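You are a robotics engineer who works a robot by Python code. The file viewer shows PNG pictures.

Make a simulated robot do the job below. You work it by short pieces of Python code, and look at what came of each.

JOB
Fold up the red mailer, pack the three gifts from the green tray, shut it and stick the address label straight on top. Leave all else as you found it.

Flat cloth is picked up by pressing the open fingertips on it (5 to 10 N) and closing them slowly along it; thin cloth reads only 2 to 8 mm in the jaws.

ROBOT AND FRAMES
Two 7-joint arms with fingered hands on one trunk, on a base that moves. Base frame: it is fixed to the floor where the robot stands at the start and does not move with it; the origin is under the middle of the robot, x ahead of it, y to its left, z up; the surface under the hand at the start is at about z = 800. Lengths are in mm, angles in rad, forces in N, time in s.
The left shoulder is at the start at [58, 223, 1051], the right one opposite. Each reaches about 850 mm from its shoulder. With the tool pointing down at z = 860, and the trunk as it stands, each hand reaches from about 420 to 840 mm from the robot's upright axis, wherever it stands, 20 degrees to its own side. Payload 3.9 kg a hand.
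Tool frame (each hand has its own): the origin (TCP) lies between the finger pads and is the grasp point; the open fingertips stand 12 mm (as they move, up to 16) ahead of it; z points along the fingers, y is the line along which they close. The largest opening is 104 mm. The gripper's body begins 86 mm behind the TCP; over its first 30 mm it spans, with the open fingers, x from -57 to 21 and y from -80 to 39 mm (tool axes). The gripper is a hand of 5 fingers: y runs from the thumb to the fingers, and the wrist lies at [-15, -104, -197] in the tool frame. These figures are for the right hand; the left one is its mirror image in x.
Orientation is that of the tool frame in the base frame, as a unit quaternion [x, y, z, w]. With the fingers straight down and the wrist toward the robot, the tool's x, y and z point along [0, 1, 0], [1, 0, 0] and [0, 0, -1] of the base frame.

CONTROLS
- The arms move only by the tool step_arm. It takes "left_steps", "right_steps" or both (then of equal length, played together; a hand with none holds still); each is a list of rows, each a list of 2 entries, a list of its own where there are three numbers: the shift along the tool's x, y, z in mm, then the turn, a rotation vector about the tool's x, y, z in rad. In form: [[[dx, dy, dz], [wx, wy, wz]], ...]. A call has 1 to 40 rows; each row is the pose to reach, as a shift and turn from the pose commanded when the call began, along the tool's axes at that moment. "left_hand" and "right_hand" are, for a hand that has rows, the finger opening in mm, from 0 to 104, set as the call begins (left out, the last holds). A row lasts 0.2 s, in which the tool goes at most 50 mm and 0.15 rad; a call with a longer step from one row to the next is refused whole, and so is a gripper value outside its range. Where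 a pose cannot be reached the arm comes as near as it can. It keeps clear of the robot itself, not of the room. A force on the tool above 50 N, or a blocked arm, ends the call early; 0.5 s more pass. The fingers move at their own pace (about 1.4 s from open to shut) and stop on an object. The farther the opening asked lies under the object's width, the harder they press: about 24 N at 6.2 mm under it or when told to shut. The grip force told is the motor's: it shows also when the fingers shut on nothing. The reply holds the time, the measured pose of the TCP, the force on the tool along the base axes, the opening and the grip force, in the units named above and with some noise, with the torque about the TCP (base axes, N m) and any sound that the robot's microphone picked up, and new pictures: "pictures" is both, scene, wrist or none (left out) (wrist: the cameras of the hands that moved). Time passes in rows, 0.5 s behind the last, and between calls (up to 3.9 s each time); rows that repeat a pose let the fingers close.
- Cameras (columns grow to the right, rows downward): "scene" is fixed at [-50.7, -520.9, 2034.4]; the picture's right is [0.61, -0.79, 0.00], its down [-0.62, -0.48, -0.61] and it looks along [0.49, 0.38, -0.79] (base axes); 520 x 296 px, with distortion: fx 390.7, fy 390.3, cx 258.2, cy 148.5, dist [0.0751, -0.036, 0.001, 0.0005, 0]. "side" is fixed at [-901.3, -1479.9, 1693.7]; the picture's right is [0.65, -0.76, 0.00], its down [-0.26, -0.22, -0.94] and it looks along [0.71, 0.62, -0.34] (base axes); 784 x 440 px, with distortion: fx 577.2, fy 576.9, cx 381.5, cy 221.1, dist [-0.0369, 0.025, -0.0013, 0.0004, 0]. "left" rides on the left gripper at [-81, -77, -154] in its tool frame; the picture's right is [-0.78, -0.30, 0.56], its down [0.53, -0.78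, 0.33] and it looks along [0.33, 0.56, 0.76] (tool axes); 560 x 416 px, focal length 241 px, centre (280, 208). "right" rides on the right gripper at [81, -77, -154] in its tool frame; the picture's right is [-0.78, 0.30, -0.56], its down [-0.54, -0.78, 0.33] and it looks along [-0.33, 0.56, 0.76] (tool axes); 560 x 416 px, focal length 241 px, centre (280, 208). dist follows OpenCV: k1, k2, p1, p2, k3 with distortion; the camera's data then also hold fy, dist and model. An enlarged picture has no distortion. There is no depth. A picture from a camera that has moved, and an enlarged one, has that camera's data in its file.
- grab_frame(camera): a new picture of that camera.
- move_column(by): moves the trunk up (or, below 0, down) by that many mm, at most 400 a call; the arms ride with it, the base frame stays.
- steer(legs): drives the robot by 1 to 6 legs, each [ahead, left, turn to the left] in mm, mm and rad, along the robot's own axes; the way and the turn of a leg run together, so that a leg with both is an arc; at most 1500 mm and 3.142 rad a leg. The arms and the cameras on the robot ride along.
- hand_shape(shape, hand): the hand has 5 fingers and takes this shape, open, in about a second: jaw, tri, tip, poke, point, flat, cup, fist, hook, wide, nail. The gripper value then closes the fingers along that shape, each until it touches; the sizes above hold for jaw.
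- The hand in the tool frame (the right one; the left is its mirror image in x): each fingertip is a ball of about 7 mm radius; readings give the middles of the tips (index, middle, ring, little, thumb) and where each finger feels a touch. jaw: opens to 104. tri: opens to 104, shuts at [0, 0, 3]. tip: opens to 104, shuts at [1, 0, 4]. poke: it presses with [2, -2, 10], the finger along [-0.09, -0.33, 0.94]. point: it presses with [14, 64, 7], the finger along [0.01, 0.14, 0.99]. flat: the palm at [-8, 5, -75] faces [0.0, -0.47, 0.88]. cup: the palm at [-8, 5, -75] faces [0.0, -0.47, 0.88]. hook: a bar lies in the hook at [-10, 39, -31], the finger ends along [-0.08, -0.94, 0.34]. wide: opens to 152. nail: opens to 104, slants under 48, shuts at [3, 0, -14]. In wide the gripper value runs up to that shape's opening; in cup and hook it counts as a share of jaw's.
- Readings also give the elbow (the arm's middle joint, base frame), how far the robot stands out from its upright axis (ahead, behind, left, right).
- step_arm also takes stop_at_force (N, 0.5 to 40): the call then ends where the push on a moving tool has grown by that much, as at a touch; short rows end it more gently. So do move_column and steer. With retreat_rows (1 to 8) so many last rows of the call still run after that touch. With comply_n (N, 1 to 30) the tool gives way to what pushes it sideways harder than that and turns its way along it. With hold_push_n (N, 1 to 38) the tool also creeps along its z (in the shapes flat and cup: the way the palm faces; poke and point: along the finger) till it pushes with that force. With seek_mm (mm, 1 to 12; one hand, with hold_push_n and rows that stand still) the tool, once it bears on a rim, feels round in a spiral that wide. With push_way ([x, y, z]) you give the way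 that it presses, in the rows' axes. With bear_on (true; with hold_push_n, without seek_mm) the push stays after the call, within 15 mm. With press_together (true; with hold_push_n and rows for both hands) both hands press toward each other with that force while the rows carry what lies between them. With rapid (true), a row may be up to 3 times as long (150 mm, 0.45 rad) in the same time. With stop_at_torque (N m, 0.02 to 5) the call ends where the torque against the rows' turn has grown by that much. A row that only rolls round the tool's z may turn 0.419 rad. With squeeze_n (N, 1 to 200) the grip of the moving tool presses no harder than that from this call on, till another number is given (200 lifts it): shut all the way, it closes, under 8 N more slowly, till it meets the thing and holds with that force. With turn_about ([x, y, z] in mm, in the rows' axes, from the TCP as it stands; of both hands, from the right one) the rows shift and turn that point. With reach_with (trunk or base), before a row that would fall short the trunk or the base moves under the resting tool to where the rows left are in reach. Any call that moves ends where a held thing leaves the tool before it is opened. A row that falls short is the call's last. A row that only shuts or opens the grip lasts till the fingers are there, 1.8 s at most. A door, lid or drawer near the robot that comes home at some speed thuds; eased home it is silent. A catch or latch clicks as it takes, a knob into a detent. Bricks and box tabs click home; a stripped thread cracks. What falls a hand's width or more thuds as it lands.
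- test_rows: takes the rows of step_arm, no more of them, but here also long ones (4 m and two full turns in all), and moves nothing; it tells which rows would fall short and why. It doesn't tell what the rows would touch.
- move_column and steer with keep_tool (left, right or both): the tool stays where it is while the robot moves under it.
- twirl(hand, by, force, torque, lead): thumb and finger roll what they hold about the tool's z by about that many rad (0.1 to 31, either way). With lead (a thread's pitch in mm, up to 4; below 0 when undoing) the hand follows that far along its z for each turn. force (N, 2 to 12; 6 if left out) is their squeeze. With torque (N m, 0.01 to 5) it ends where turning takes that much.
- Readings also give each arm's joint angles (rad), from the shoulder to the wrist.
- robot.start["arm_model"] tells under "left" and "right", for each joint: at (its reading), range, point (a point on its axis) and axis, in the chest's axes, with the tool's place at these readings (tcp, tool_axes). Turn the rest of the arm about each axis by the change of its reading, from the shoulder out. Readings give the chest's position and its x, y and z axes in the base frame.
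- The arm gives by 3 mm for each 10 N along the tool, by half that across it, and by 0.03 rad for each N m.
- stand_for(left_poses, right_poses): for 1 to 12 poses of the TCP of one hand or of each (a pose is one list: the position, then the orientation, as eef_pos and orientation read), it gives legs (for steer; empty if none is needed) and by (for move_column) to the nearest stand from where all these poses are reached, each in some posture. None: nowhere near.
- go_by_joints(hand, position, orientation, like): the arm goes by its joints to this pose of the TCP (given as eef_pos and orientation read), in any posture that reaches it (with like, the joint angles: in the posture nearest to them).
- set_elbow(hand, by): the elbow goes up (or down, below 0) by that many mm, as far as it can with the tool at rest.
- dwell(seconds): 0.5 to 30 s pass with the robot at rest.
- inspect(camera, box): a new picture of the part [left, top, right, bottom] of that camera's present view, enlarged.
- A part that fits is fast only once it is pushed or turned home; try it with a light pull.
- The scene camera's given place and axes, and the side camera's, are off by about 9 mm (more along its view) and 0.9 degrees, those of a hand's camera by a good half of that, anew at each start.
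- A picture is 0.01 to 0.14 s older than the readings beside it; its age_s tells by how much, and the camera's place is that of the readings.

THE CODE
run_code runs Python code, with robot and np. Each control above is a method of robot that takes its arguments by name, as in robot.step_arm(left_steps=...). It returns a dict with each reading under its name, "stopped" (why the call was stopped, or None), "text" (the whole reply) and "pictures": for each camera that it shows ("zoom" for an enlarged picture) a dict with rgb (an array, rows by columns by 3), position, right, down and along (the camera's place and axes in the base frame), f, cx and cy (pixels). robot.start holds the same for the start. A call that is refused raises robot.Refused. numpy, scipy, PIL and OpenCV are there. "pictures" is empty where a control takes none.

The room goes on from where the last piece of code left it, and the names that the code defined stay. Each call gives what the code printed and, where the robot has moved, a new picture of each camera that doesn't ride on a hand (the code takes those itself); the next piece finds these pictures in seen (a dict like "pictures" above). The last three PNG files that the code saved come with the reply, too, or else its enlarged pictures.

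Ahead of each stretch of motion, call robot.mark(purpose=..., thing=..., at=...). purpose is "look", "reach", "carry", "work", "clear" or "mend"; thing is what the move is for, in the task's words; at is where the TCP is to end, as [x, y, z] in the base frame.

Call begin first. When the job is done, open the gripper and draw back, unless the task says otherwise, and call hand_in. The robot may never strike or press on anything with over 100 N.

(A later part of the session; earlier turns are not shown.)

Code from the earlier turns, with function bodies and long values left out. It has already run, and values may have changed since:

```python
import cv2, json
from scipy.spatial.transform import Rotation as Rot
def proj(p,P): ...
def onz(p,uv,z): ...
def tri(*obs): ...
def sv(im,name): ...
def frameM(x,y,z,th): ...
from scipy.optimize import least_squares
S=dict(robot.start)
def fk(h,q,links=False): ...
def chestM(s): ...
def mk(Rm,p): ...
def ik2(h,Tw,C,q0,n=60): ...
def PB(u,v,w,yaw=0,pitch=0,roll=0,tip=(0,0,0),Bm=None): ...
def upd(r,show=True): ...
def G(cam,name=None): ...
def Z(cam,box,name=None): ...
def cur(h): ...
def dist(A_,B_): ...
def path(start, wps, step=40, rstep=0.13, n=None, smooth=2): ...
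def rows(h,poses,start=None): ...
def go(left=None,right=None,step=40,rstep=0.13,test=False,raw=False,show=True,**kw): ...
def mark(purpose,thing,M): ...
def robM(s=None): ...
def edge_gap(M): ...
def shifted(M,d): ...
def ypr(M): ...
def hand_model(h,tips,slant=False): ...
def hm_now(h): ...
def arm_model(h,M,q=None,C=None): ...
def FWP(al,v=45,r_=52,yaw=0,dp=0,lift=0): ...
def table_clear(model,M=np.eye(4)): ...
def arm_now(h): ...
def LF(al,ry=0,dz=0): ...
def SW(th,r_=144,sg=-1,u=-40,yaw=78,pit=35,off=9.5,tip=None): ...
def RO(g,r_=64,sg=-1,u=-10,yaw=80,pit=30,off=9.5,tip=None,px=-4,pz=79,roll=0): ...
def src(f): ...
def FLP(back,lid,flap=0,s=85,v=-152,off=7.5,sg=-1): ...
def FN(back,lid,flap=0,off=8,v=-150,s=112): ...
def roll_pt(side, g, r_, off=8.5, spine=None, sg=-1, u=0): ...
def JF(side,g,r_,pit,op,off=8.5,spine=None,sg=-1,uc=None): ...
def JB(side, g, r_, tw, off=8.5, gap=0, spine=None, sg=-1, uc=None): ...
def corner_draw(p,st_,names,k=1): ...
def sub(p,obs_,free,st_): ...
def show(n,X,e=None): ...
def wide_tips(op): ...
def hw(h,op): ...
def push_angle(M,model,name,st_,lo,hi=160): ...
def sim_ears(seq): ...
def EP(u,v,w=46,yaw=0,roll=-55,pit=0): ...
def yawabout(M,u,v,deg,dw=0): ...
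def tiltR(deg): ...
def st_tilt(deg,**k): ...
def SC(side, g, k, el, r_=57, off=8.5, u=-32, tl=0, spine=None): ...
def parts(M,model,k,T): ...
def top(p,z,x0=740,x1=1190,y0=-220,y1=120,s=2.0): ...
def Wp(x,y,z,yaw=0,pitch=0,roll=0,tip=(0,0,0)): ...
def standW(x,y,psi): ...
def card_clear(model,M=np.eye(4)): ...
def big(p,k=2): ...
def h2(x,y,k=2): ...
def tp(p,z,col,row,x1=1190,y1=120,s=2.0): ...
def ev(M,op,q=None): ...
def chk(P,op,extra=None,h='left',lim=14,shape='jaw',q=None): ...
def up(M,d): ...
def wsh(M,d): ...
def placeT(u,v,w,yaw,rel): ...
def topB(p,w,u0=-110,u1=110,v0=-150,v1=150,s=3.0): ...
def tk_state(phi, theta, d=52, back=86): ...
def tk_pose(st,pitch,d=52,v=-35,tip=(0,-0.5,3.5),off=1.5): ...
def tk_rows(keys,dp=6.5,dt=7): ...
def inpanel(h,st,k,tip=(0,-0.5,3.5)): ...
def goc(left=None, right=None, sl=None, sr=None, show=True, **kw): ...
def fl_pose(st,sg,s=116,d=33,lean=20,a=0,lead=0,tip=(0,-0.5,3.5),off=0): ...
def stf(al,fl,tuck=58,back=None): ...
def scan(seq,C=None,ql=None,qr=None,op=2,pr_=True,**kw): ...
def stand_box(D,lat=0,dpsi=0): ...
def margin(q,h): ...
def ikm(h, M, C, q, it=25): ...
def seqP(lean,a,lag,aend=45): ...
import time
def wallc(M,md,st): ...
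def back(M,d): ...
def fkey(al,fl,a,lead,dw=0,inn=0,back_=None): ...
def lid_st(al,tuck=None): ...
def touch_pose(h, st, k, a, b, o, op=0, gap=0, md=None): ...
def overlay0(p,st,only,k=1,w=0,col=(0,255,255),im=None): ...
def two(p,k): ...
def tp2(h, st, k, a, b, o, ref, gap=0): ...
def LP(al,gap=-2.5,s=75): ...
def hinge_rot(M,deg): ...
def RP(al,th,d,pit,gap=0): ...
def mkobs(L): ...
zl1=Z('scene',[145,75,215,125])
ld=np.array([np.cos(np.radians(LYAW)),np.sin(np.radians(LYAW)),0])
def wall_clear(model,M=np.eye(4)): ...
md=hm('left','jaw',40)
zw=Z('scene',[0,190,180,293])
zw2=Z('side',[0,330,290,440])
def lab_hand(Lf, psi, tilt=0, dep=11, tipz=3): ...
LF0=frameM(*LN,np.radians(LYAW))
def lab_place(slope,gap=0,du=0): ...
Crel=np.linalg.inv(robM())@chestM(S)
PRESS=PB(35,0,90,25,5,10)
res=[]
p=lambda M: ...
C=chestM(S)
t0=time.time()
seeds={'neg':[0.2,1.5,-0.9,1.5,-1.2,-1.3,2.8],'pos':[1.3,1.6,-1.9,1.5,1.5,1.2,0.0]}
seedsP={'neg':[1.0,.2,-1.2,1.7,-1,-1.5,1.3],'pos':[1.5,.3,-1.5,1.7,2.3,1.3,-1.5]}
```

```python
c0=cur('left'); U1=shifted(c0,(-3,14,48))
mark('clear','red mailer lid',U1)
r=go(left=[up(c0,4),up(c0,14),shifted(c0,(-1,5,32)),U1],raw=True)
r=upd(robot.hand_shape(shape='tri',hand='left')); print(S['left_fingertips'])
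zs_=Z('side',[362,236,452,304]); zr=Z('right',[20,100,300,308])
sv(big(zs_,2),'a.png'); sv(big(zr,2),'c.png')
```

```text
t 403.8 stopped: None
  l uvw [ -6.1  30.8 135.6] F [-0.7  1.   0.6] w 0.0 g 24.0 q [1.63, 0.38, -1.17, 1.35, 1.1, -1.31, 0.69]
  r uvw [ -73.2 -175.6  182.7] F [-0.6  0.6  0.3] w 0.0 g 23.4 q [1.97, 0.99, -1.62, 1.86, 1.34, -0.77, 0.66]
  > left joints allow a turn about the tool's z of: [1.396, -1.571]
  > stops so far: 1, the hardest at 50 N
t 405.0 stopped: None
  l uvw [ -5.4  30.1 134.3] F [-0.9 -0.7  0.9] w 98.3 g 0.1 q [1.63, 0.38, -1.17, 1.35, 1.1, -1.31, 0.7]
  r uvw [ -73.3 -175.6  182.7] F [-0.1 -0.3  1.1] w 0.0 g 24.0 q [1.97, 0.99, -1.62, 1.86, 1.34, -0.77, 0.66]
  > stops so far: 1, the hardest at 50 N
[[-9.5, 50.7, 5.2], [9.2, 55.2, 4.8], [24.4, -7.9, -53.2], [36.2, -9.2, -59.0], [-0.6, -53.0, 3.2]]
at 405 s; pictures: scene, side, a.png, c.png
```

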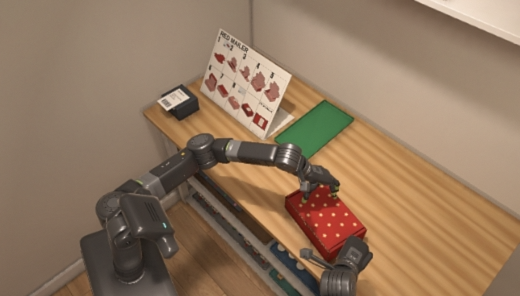

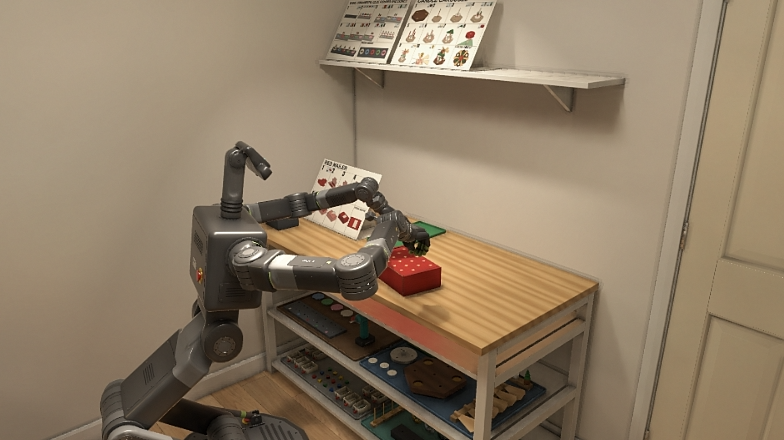

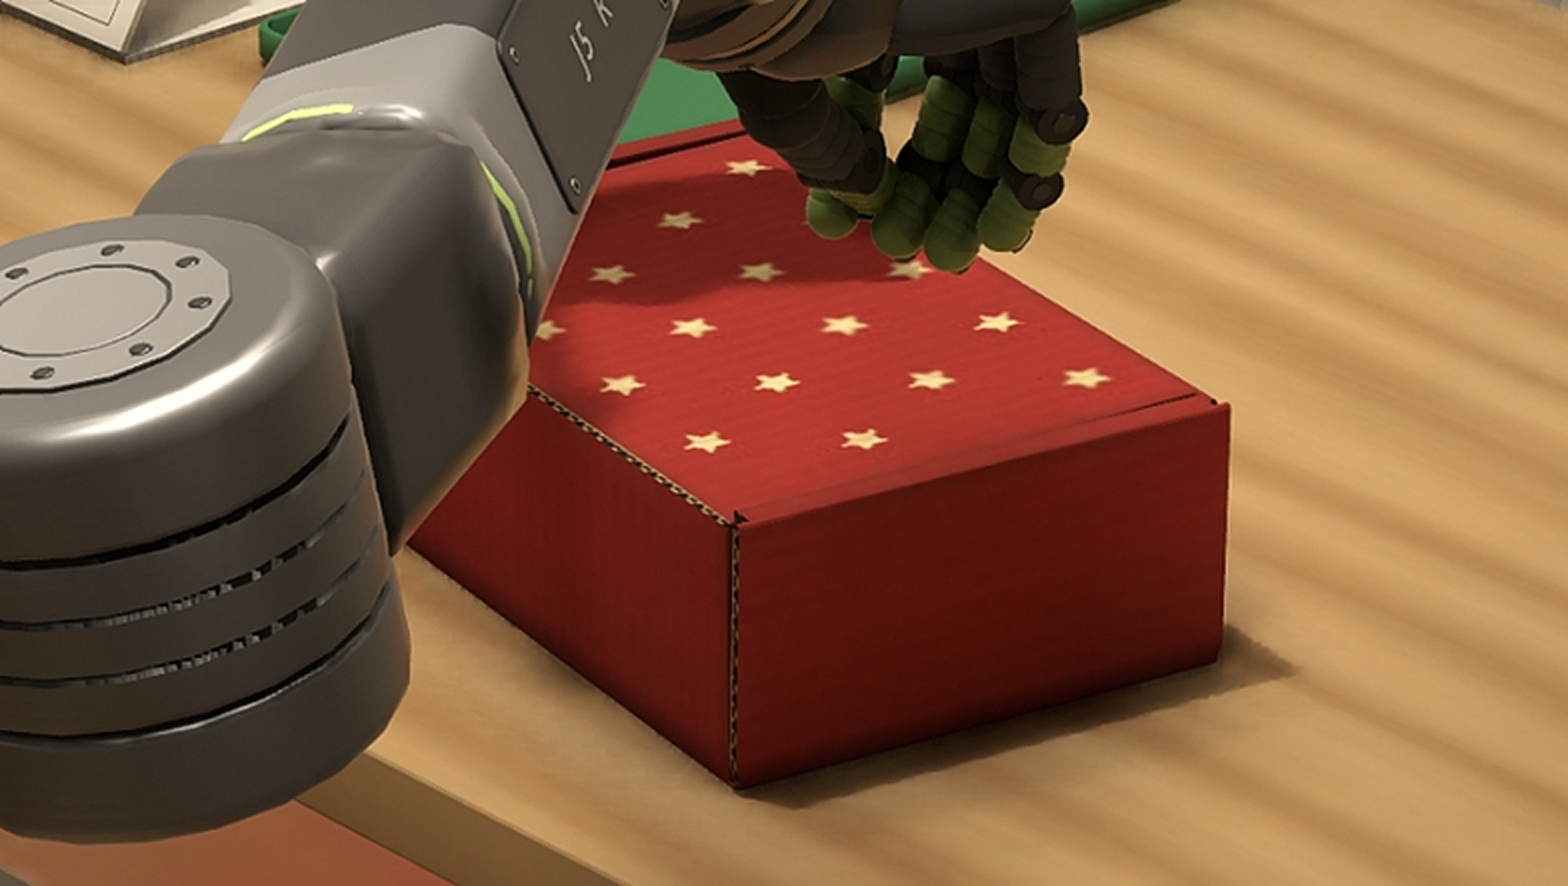

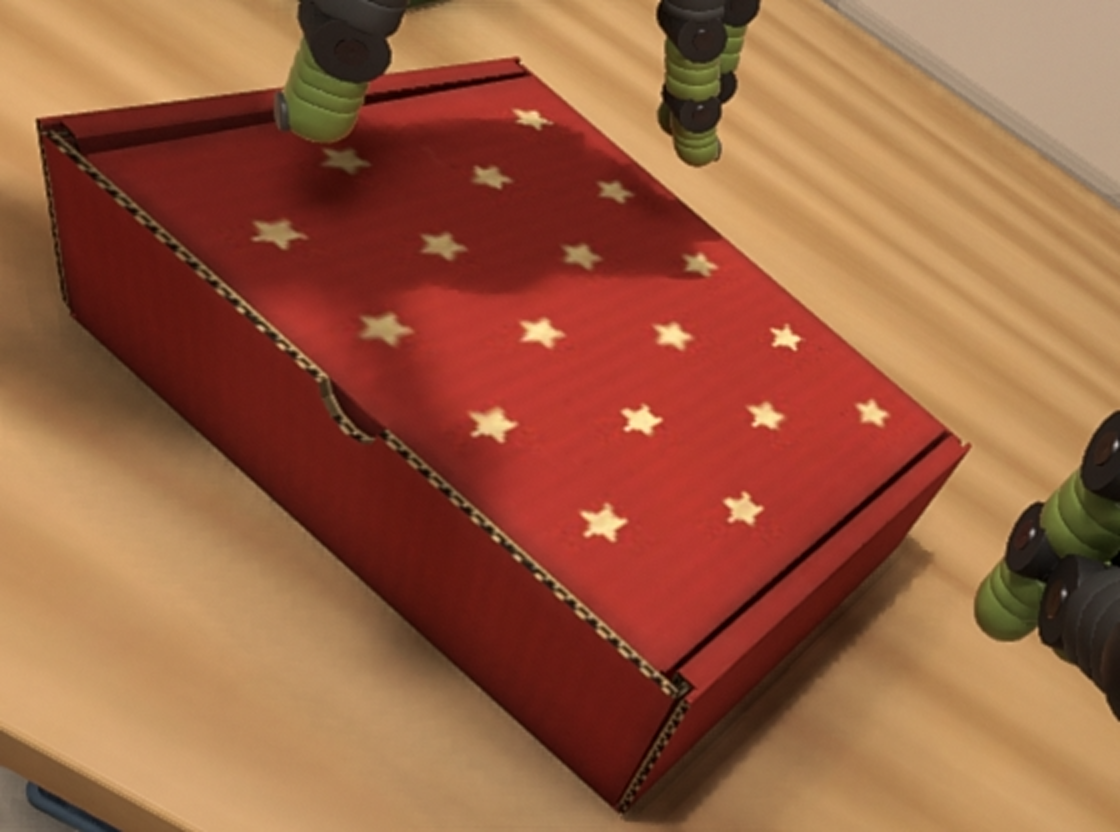

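```python
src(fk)
def tri_tips(op): return np.array([[9.3,7+op/2,4.5],[-9.2,7+op/2,4.5],[-24.4,-7.9,-53.2],[-36.2,-9.2,-59],[0.3,-8-op/2,3]])
mT=hand_model('left',tri_tips(26)); PSI,TILT=15,-6
GLb=lab_hand(LF0,PSI,TILT,dep=11.5,tipz=4); HLb=wsh(GLb,-ld*42+[0,0,3])
C=chestM(S); qa=np.array(S['left_joint angles']); qb,e=ik2('left',HLb,C,np.array([.9,1.5,-2.0,1.2,2.0,1.7,0.2]),200); qb,e=ikm('left',HLb,C,qb,30); print(qb.round(2),e)
Pq=[C@fk('left',qa+(qb-qa)*f) for f in np.linspace(0,1,13)]
for f,M in zip(np.linspace(0,1,13),Pq):
    am=arm_model('left',M,qa+(qb-qa)*f)[0]
    print(M[:3,3].round(0),ypr(M)+[-19.9,0,0],'wall',wall_clear(mT,M)[0],'table',table_clear(mT,M)[0],table_clear(am)[0],'card',card_clear(mT,M)[0])
```

```text
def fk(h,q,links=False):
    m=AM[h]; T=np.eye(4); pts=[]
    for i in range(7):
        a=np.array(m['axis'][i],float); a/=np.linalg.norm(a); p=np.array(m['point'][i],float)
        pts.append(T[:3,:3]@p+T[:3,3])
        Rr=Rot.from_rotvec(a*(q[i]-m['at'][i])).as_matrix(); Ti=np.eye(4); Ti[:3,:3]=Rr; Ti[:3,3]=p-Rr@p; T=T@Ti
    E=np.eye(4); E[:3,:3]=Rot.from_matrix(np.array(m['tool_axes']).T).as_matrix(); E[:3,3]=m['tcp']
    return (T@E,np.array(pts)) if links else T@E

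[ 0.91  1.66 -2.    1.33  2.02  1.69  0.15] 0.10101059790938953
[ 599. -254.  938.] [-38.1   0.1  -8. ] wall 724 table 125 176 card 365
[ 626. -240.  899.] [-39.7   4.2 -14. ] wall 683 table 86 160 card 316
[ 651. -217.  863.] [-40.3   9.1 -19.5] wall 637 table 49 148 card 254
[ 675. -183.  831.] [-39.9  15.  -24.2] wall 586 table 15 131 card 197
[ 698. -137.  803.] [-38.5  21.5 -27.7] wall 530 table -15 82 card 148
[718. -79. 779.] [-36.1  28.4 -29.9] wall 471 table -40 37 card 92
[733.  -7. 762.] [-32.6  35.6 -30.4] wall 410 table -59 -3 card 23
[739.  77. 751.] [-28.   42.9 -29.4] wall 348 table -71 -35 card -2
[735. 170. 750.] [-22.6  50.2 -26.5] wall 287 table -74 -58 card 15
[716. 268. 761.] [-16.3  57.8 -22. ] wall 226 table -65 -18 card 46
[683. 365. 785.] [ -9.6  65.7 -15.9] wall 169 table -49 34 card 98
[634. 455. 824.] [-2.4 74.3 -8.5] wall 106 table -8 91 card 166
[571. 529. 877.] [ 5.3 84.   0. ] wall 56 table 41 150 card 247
at 405 s; pictures: none, as the robot has not moved
```

```python
from scipy.interpolate import CubicSpline
c0=cur('left'); off=np.linalg.inv(C@fk('left',qa))@c0
sp=CubicSpline([0,.22,.5,.8,1],[c0[:3,3],[612,-130,968],[612,105,975],[572,390,928],HLb[:3,3]],bc_type='natural')
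N=24; ss=np.linspace(0,1,400); ease=lambda x:x-0.55*np.sin(2*np.pi*x)/(2*np.pi)
Pl=[];Q=[]
for i in range(1,N+1):
    f=ease(i/N); ql_=qa+(qb-qa)*f
    g=lambda x:np.r_[(C@fk('left',np.r_[x,ql_[4:]]))[:3,3]-sp(f),20*(x-ql_[:4])]
    x=least_squares(g,ql_[:4]).x; q=np.r_[x,ql_[4:]]; M=C@fk('left',q); M[:3,3]=sp(f); Pl.append(M); Q.append(q)
Pl[-1]=HLb
q=qa.copy(); prev=c0
for M,qq in zip(Pl,Q):
    am,q,e=arm_model('left',M,q); d_,a_=dist(prev,M); prev=M
    print(M[:3,3].round(0),(ypr(M)+[-19.9,0,0]).round(0),round(d_),round(a_,2),'q',q.round(1),round(e),'wall',wall_clear(mT,M)[0],'table',table_clear(mT,M)[0],table_clear(am)[0],'card',card_clear(mT,M)[0])
print(robot.test_rows(left_steps=rows('left',Pl+[GLb]))['text'])
```

```text
[ 602. -245.  938.] [-40.   2.  -9.] 10 0.05 q [ 1.6  0.4 -1.2  1.4  1.1 -1.3  0.7] 0 wall 708 table 126 171 card 355
[ 603. -234.  942.] [-42.   5. -10.] 11 0.06 q [ 1.6  0.5 -1.1  1.5  1.1 -1.2  0.7] 0 wall 688 table 128 166 card 346
[ 604. -222.  946.] [-44.   8. -10.] 13 0.06 q [ 1.6  0.5 -1.1  1.5  1.1 -1.2  0.6] 0 wall 666 table 131 161 card 335
[ 606. -207.  950.] [-46.  12. -12.] 16 0.07 q [ 1.5  0.6 -1.1  1.6  1.1 -1.1  0.6] 0 wall 641 table 135 156 card 321
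[ 607. -189.  955.] [-48.  15. -13.] 19 0.07 q [ 1.5  0.7 -1.   1.7  1.1 -1.   0.6] 0 wall 611 table 139 152 card 305
[ 609. -167.  961.] [-49.  20. -15.] 23 0.08 q [ 1.4  0.8 -1.   1.7  1.2 -1.   0.5] 0 wall 577 table 143 151 card 286
[ 611. -139.  967.] [-51.  25. -16.] 29 0.09 q [ 1.4  0.9 -0.9  1.8  1.2 -0.8  0.5] 0 wall 539 table 147 155 card 264
[ 614. -104.  972.] [-51.  30. -18.] 35 0.1 q [ 1.3  1.  -0.9  1.8  1.3 -0.7  0.5] 0 wall 496 table 151 169 card 241
[616. -61. 976.] [-51.  36. -20.] 43 0.11 q [ 1.2  1.2 -0.8  1.9  1.4 -0.5  0.5] 0 wall 449 table 154 189 card 220
[617. -12. 978.] [-49.  41. -23.] 50 0.12 q [ 1.   1.3 -0.8  2.   1.4 -0.3  0.4] 0 wall 401 table 155 197 card 202
[616.  44. 978.] [-46.  47. -25.] 56 0.13 q [ 0.9  1.6 -0.8  2.   1.5 -0.   0.5] 0 wall 353 table 154 184 card 197
[612. 105. 975.] [-41.  52. -26.] 61 0.15 q [ 0.8  1.7 -1.   2.   1.6  0.3  0.4] 0 wall 309 table 150 169 card 198
[604. 168. 969.] [-34.  56. -28.] 64 0.16 q [ 0.8  1.9 -1.1  2.1  1.7  0.6  0.4] 0 wall 271 table 144 162 card 209
[595. 231. 961.] [-28.  59. -29.] 64 0.16 q [ 0.8  2.  -1.3  2.1  1.7  0.8  0.4] 0 wall 239 table 136 163 card 222
[586. 289. 951.] [-20.  62. -29.] 60 0.15 q [ 0.8  2.  -1.4  2.   1.8  0.9  0.4] 0 wall 213 table 126 168 card 234
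[578. 341. 941.] [-14.  65. -27.] 53 0.14 q [ 0.8  2.  -1.5  2.   1.9  1.1  0.3] 0 wall 191 table 114 172 card 244
[573. 384. 930.] [ -9.  68. -25.] 45 0.12 q [ 0.8  2.  -1.6  1.9  1.9  1.2  0.3] 0 wall 165 table 102 172 card 251
[570. 419. 919.] [ -5.  70. -22.] 37 0.11 q [ 0.8  2.  -1.7  1.9  1.9  1.3  0.3] 0 wall 138 table 90 169 card 252
[569. 447. 910.] [ -2.  73. -19.] 30 0.1 q [ 0.8  1.9 -1.7  1.8  2.   1.4  0.2] 0 wall 116 table 79 164 card 251
[569. 470. 901.] [  0.  76. -16.] 24 0.09 q [ 0.8  1.9 -1.8  1.7  2.   1.5  0.2] 0 wall 100 table 69 159 card 250
[570. 488. 894.] [  2.  78. -12.] 20 0.08 q [ 0.8  1.8 -1.8  1.6  2.   1.5  0.2] 0 wall 86 table 61 155 card 249
[570. 504. 888.] [ 3. 80. -8.] 17 0.08 q [ 0.8  1.8 -1.8  1.5  2.   1.6  0.2] 0 wall 75 table 53 152 card 248
[571. 517. 882.] [ 4. 82. -4.] 14 0.08 q [ 0.8  1.7 -1.9  1.4  2.   1.6  0.2] 0 wall 65 table 47 151 card 248
[571. 529. 877.] [ 5. 84.  0.] 13 0.09 q [ 0.8  1.7 -1.9  1.3  2.   1.7  0.2] 0 wall 56 table 41 150 card 247
every row is in reach
left fingertips at the last pose, as now bent (base frame): [[627.0, 515.0, 922.0], [625.0, 533.0, 926.0], [560.0, 543.0, 870.0], [553.0, 553.0, 869.0], [613.0, 522.0, 819.0]]
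at 405 s; pictures: scene, side
```

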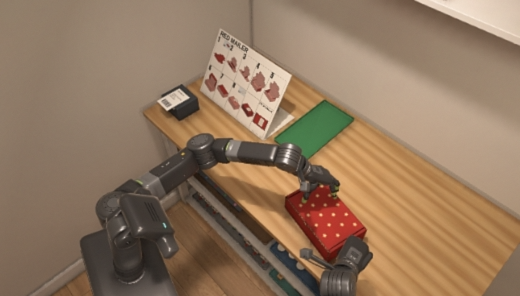

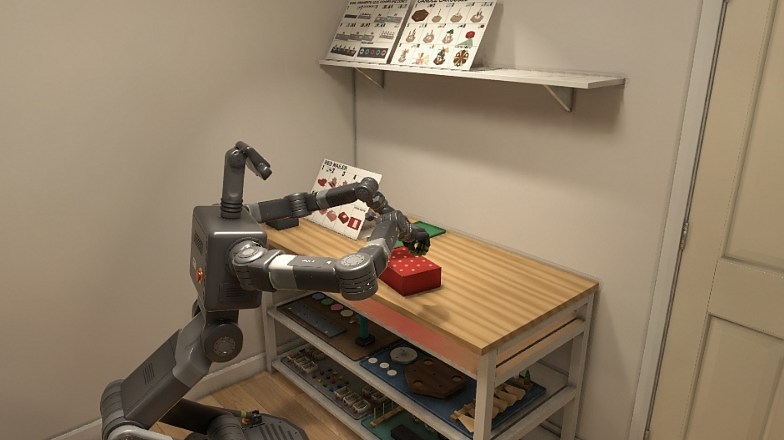

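```python
Pl2=path(c0,Pl,step=44,rstep=0.125); print(len(Pl2),max(dist(a,b)[0] for a,b in zip(Pl2[:-1],Pl2[1:])),max(dist(a,b)[1] for a,b in zip(Pl2[:-1],Pl2[1:])))
mark('reach','address label',GLb)
r=go(left=Pl2,raw=True,left_hand=26,pictures='wrist')
print(cur('left')[:3,3].round(1),HLb[:3,3].round(1),ypr(cur('left')),ypr(HLb),S['left_elbow'],S['left_fingertips'])
pl=G('left'); zl2=Z('left',[150,120,410,313]); im=big(zl2,2)
LC=[np.array(c) for c in((724.4,542.6,873.5),(711.4,468.3,873.5),(599,487,873.5),(612.4,562.3,873.5))]
for c in LC:
    uv=proj(zl2,c)*2+.5; cv2.circle(im,(int(uv[0]),int(uv[1])),3,(0,255,255),-1)
sv(im,'l.png'); sv(big(pl,2),'a.png')
```

```text
23 41.424060348715365 0.11748096758031808
t 410.7 stopped: None
  l uvw [-298.1  758.7   74.8] F [-0.8  0.5 -0.5] w 24.8 g 0.1 q [0.79, 1.66, -1.9, 1.32, 2.03, 1.69, 0.16]
  r uvw [ -74.3 -172.2  184.2] F [ 0.2 -1.  -0.2] w 0.0 g 24.4 q [1.96, 0.99, -1.63, 1.85, 1.34, -0.77, 0.66]
  > left joints allow a turn about the tool's z of: [6.283, -1.571]
  > stops so far: 1, the hardest at 50 N
[574.2 529.9 875.4] [571.4 529.  876.9] [25.1 83.7 -0.2] [25.2 84.   0. ] [242.3, 449.2, 1064.0] [[-8.1, 19.9, 4.0], [9.3, 20.0, 3.8], [25.1, -6.7, -54.7], [36.4, -8.2, -62.2], [-0.7, -20.8, 4.2]]
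at 411 s; pictures: scene, side, l.png, a.png
```

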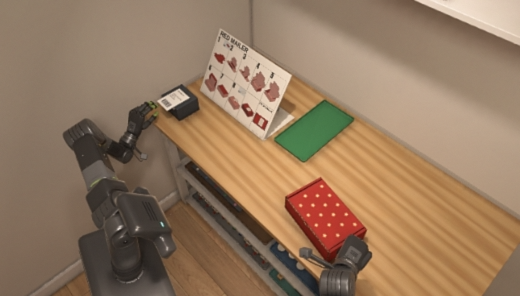

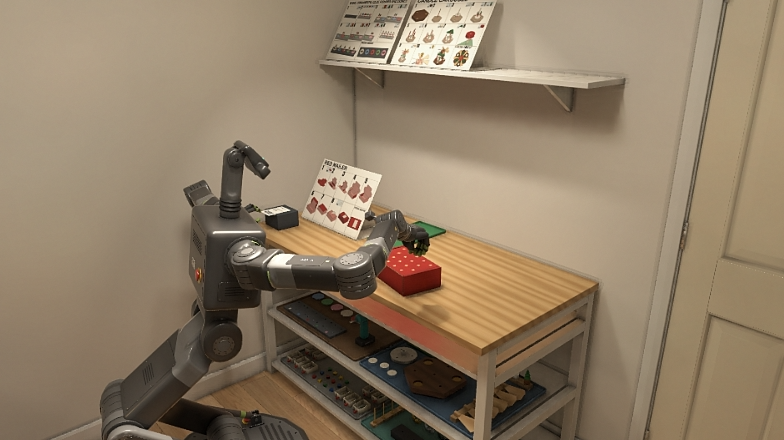

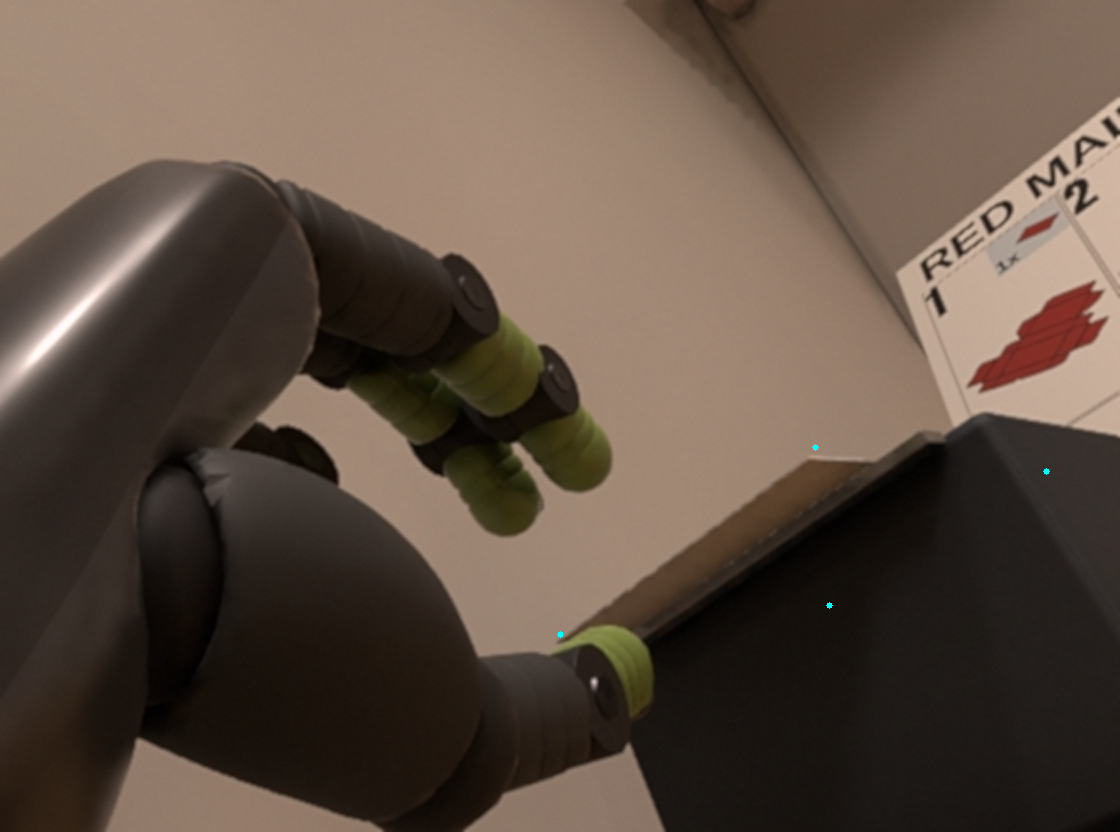

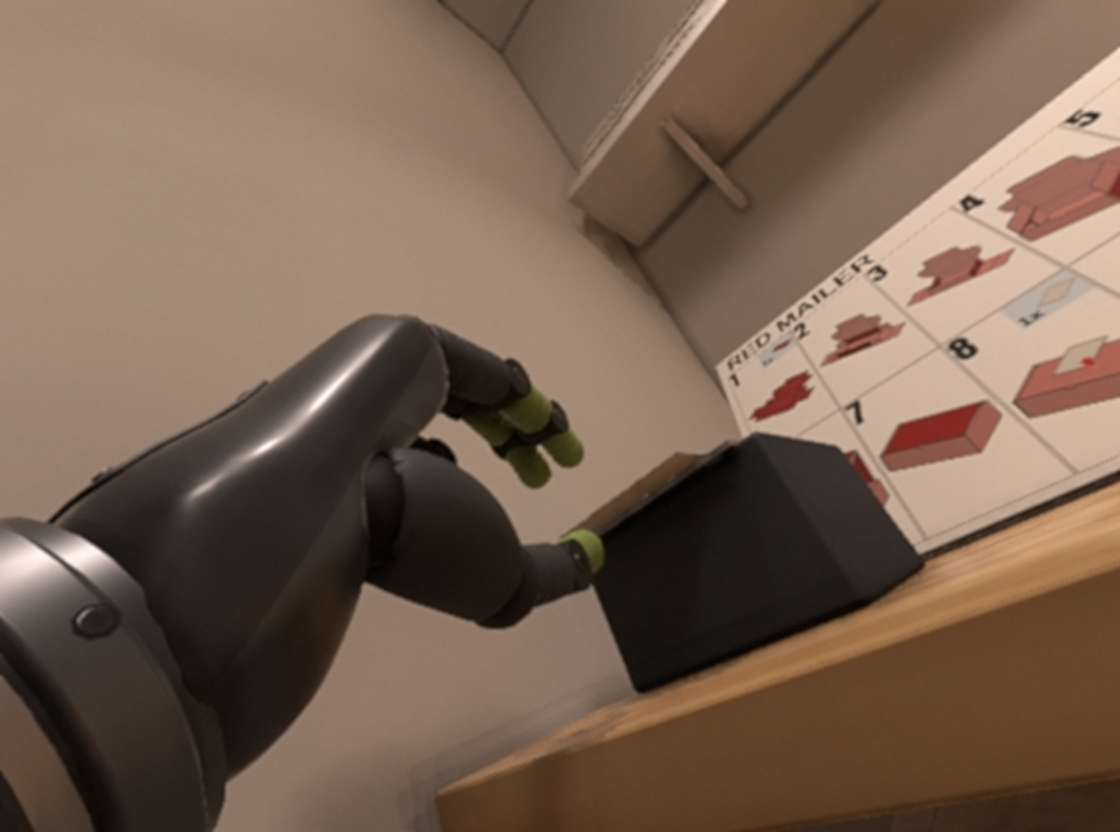

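```python
zd=Z('side',[240,190,310,236]); sv(big(zd,2),'a.png')
print('NR',tri((zl2,h2(808,459)),(zl1,h2(366,419))))
print('NL',tri((zl2,h2(557,642)),(zl1,h2(249,305))))
print('bar',tri((zl2,h2(922,432)),(zl1,h2(441,405))))
for c in LC: print(proj(zd,c)*2+.5)
```

```text
NR (array([599.64629104, 488.84296333, 872.22134527]), [0.7, 0.7])
NL (array([612.81527677, 563.66547733, 872.42779566]), [0.4, 0.4])
bar (array([621.12763001, 472.99567015, 871.98603419]), [0.5, 0.5])
[925.41391797 322.72712089]
[1086.55917097  398.19839872]
[661.1350658  498.38829383]
[503.41405773 417.5567504 ]
at 411 s; pictures: a.png
```

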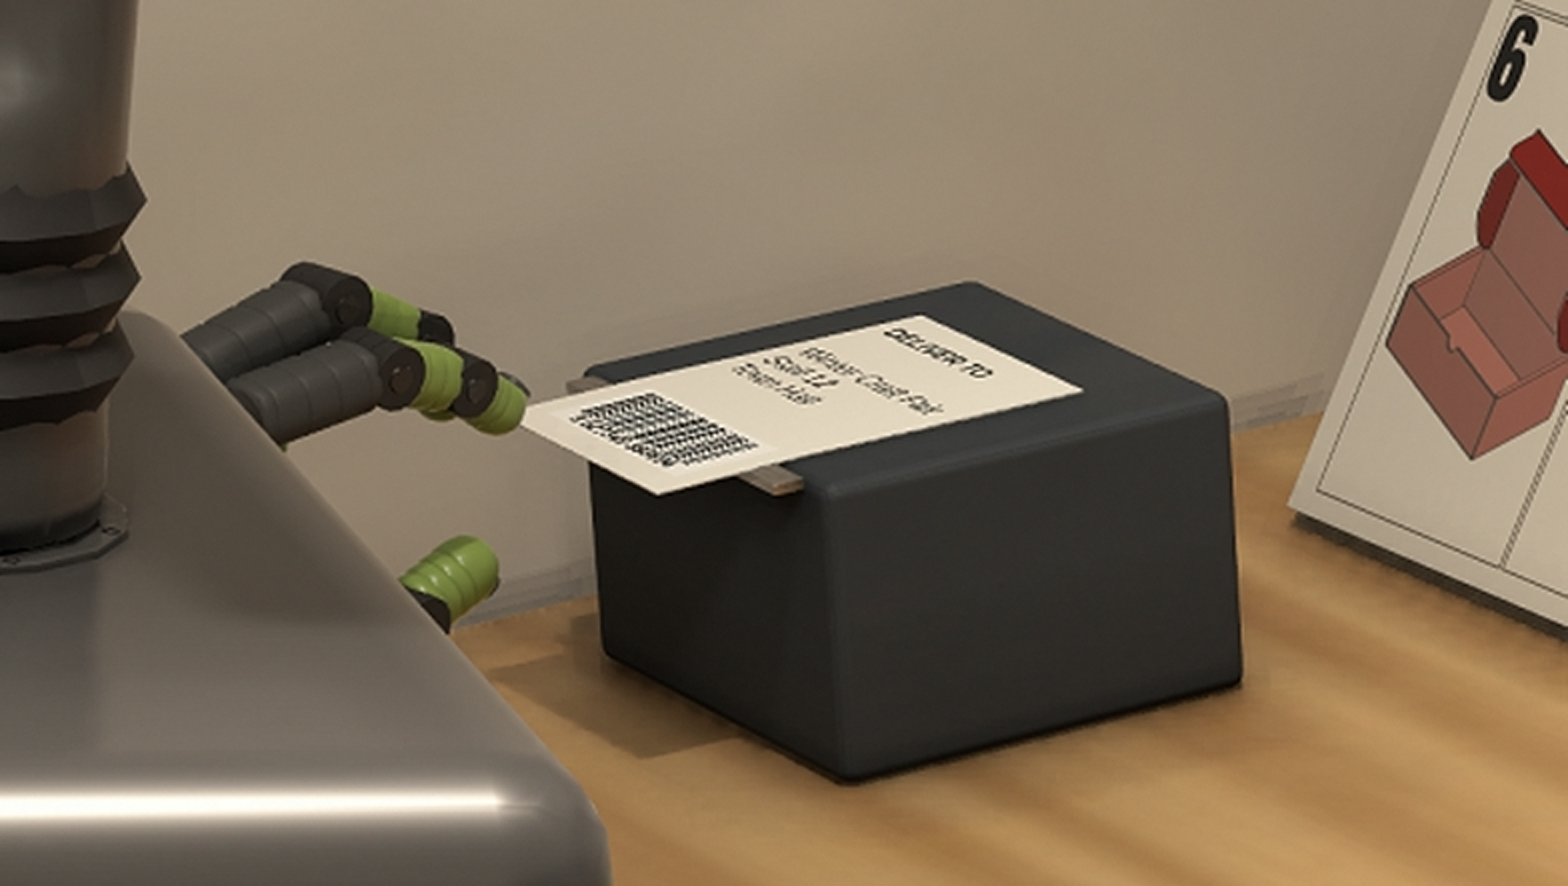

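```python
LN=np.array([606.2,526.3,872.3]); LYAW=-10.0; ld=np.array([np.cos(np.radians(LYAW)),np.sin(np.radians(LYAW)),0]); LF0=frameM(*LN,np.radians(LYAW))
GLb=lab_hand(LF0,PSI,-4,dep=11,tipz=4); GLb=up(GLb,0.3)
Pl=path(cur('left'),[GLb],n=4)
mark('reach','address label',GLb)
r=go(left=Pl,raw=True,left_hand=16)
print(cur('left')[:3,3].round(1),GLb[:3,3].round(1))
if r['stopped'] is None and np.linalg.norm(S['left_force'])<3 and dist(cur('left'),GLb)[0]<3:
    r=go(left=[cur('left')],raw=True,left_hand=0,squeeze_n=10); print(S['left_fingertips'],S['left_moment'])
zd=Z('side',[240,190,310,236]); sv(big(zd,2),'a.png'); zl2=Z('left',[180,150,440,343]); sv(big(zl2,2),'l.png')
```

```text
t 411.8 stopped: None
  l uvw [-258.6  766.8   71.6] F [ 0.1 -0.2  0.2] w 15.6 g 0.0 q [0.82, 1.56, -1.84, 1.19, 2.04, 1.64, 0.16]
  r uvw [ -73.9 -172.   184. ] F [ 0.4 -0.2  0.2] w 0.0 g 24.2 q [1.96, 0.99, -1.63, 1.85, 1.34, -0.76, 0.66]
  > left joints allow a turn about the tool's z of: [6.283, -1.571]
  > stops so far: 1, the hardest at 50 N
[614.1 524.1 872.2] [613.1 524.  872.9]
t 413.0 stopped: None
  l uvw [-258.8  767.4   72.8] F [1.4 1.4 3.1] w 0.3 g 9.8 q [0.82, 1.56, -1.84, 1.18, 2.04, 1.64, 0.16]
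  r uvw [ -74.  -172.1  184. ] F [-0.   0.1 -0.2] w 0.0 g 24.3 q [1.96, 0.99, -1.63, 1.85, 1.34, -0.77, 0.66]
  > left_touch: [[-8.3, 0.4, 4.6], [9.7, 2.0, 4.4], -, -, [0.3, 1.8, 1.0]]
  > left joints allow a turn about the tool's z of: [6.283, -1.571]
  > stops so far: 1, the hardest at 50 N
[[-8.5, 6.3, 4.1], [8.1, 6.9, 3.1], [25.2, -6.6, -57.2], [35.6, -8.5, -63.7], [0.3, -4.8, 2.4]] [-0.02, -0.04, -0.01]
at 413 s; pictures: scene, side, a.png, l.png
```

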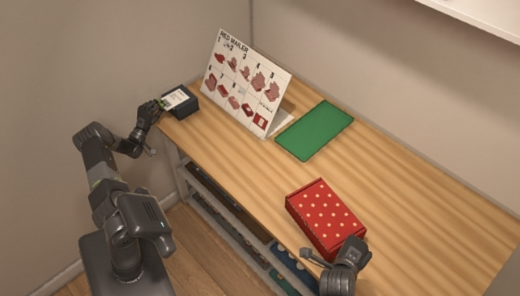

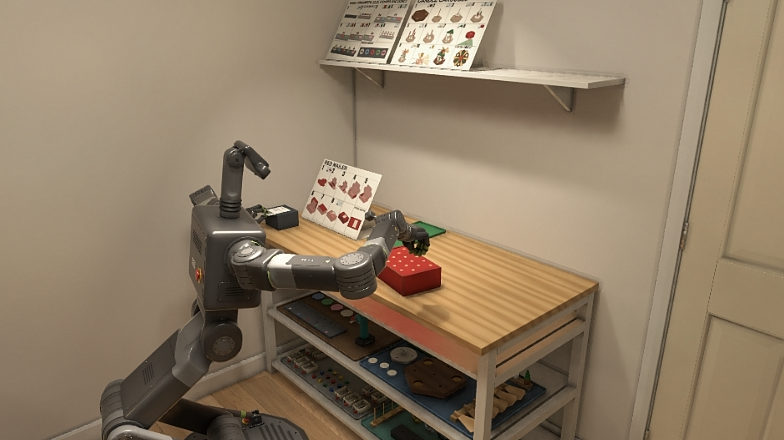

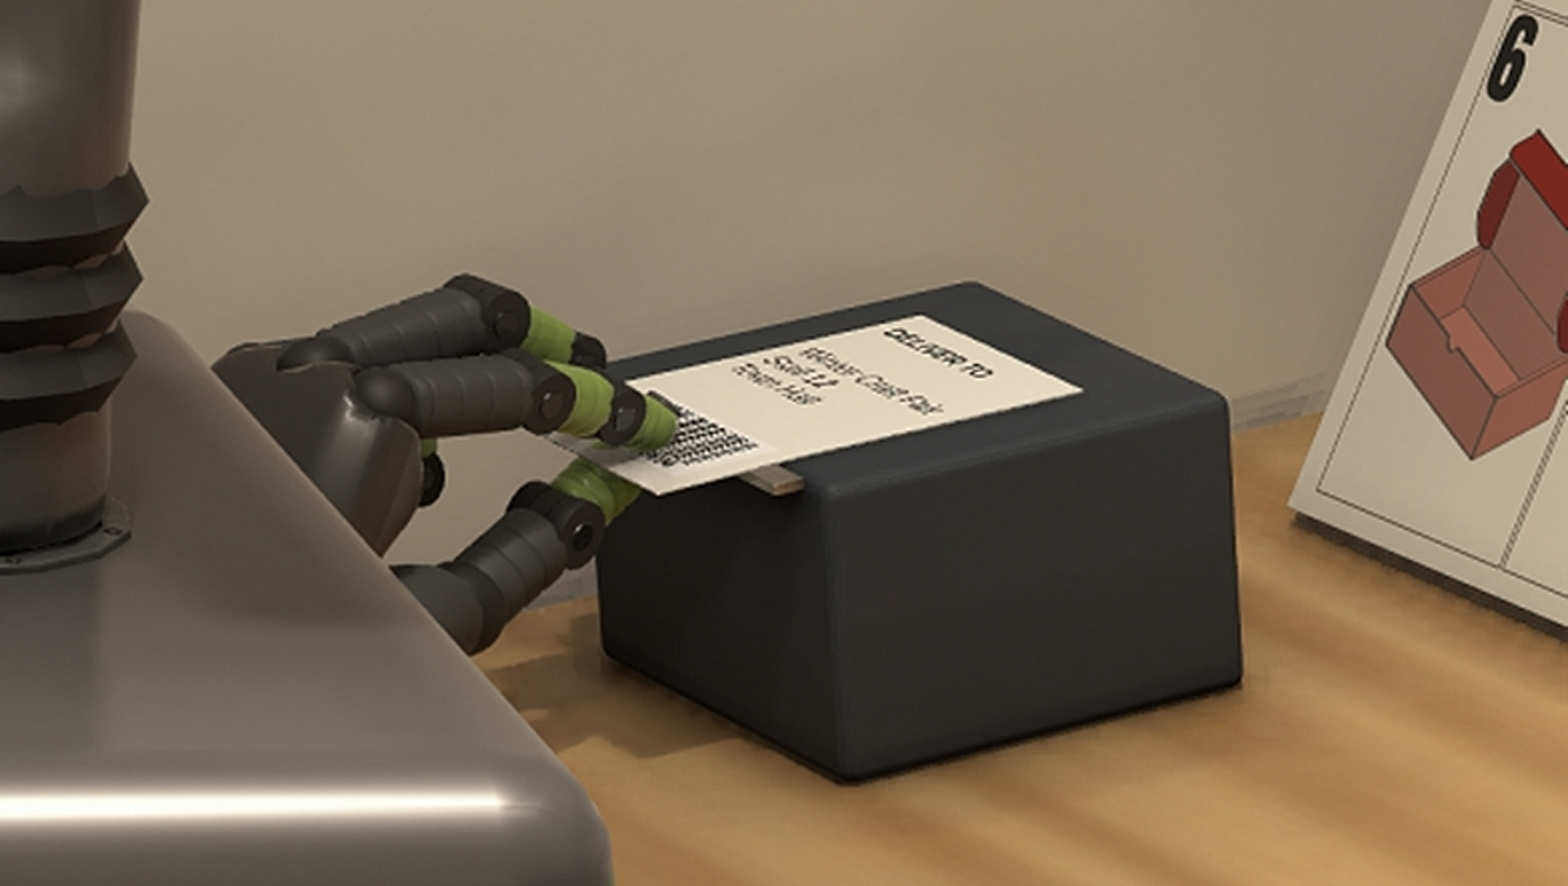

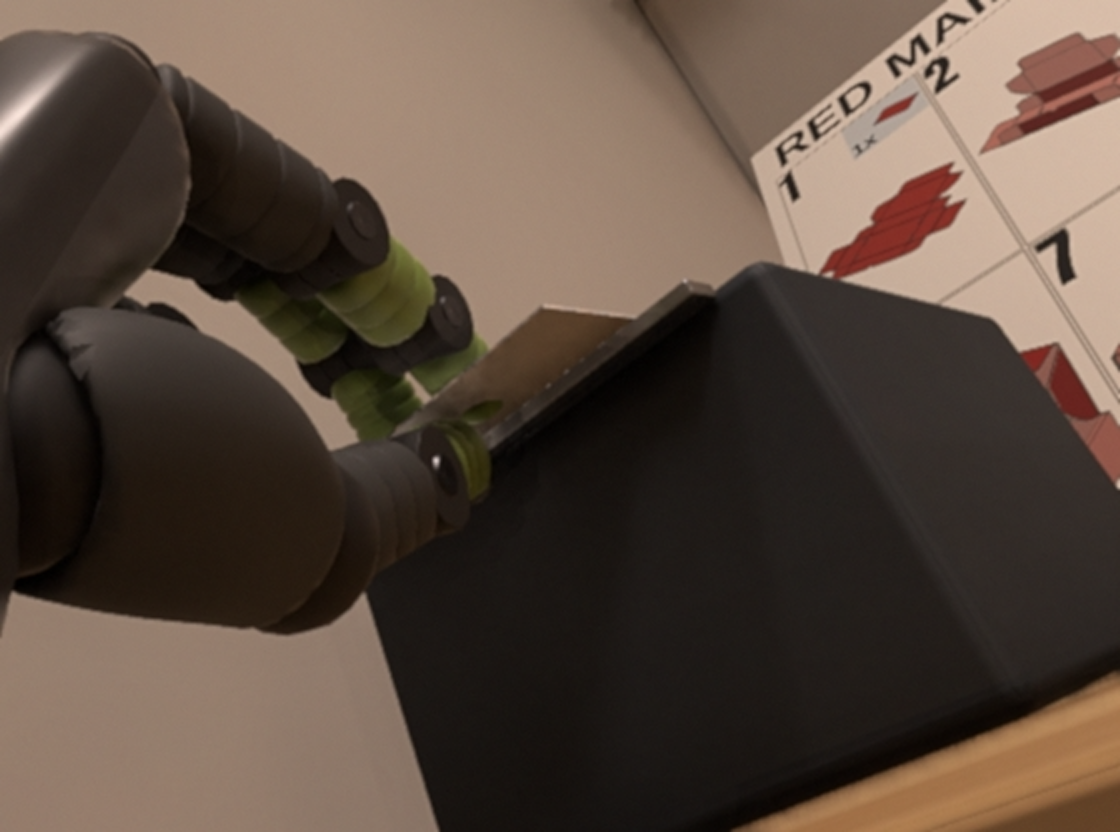

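```python
c0=cur('left'); relL0=np.linalg.inv(c0)@LF0
def labM(rise,slope,bk): return LF0@mk(Rot.from_euler('y',slope,degrees=True).as_matrix(),[-bk,0,rise])@np.linalg.inv(relL0)
Pl=[labM(3,0.5,0),labM(8,2,1),labM(16,4,3),labM(28,6,7),labM(42,8,12)]
mark('carry','address label',Pl[-1])
r=go(left=Pl,raw=True,stop_at_force=12); print(S['left_fingertips'],S['left_moment'],[l for l in r['text'].split('\n') if 'heard' in l])
zd=Z('side',[240,182,310,228]); sv(big(zd,2),'a.png'); zl2=Z('left',[220,130,480,323]); sv(big(zl2,2),'l.png'); zl3=Z('scene',[140,70,210,120]); sv(big(zl3,2),'b.png')
```

```text
t 415.2 stopped: None
  l uvw [-271.9  764.1  112.9] F [-0.9  0.4  0.1] w 0.0 g 10.0 q [0.89, 1.8, -1.79, 1.43, 1.91, 1.42, 0.08]
  r uvw [ -74.6 -172.3  184.5] F [0.5 0.4 0.1] w 0.0 g 24.3 q [1.97, 0.99, -1.62, 1.85, 1.35, -0.77, 0.66]
  > left_touch: [[-9.1, 0.7, 2.7], [9.6, 1.2, 3.3], -, -, [0.1, 0.1, 2.6]]
  > left joints allow a turn about the tool's z of: [6.283, -1.396]
  > stops so far: 1, the hardest at 50 N
[[-8.4, 4.9, 3.7], [8.9, 6.4, 3.2], [24.9, -3.8, -65.6], [36.7, -5.1, -70.4], [0.3, -4.8, 2.4]] [-0.02, 0.0, 0.01] []
at 415 s; pictures: scene, side, a.png, l.png, b.png
```

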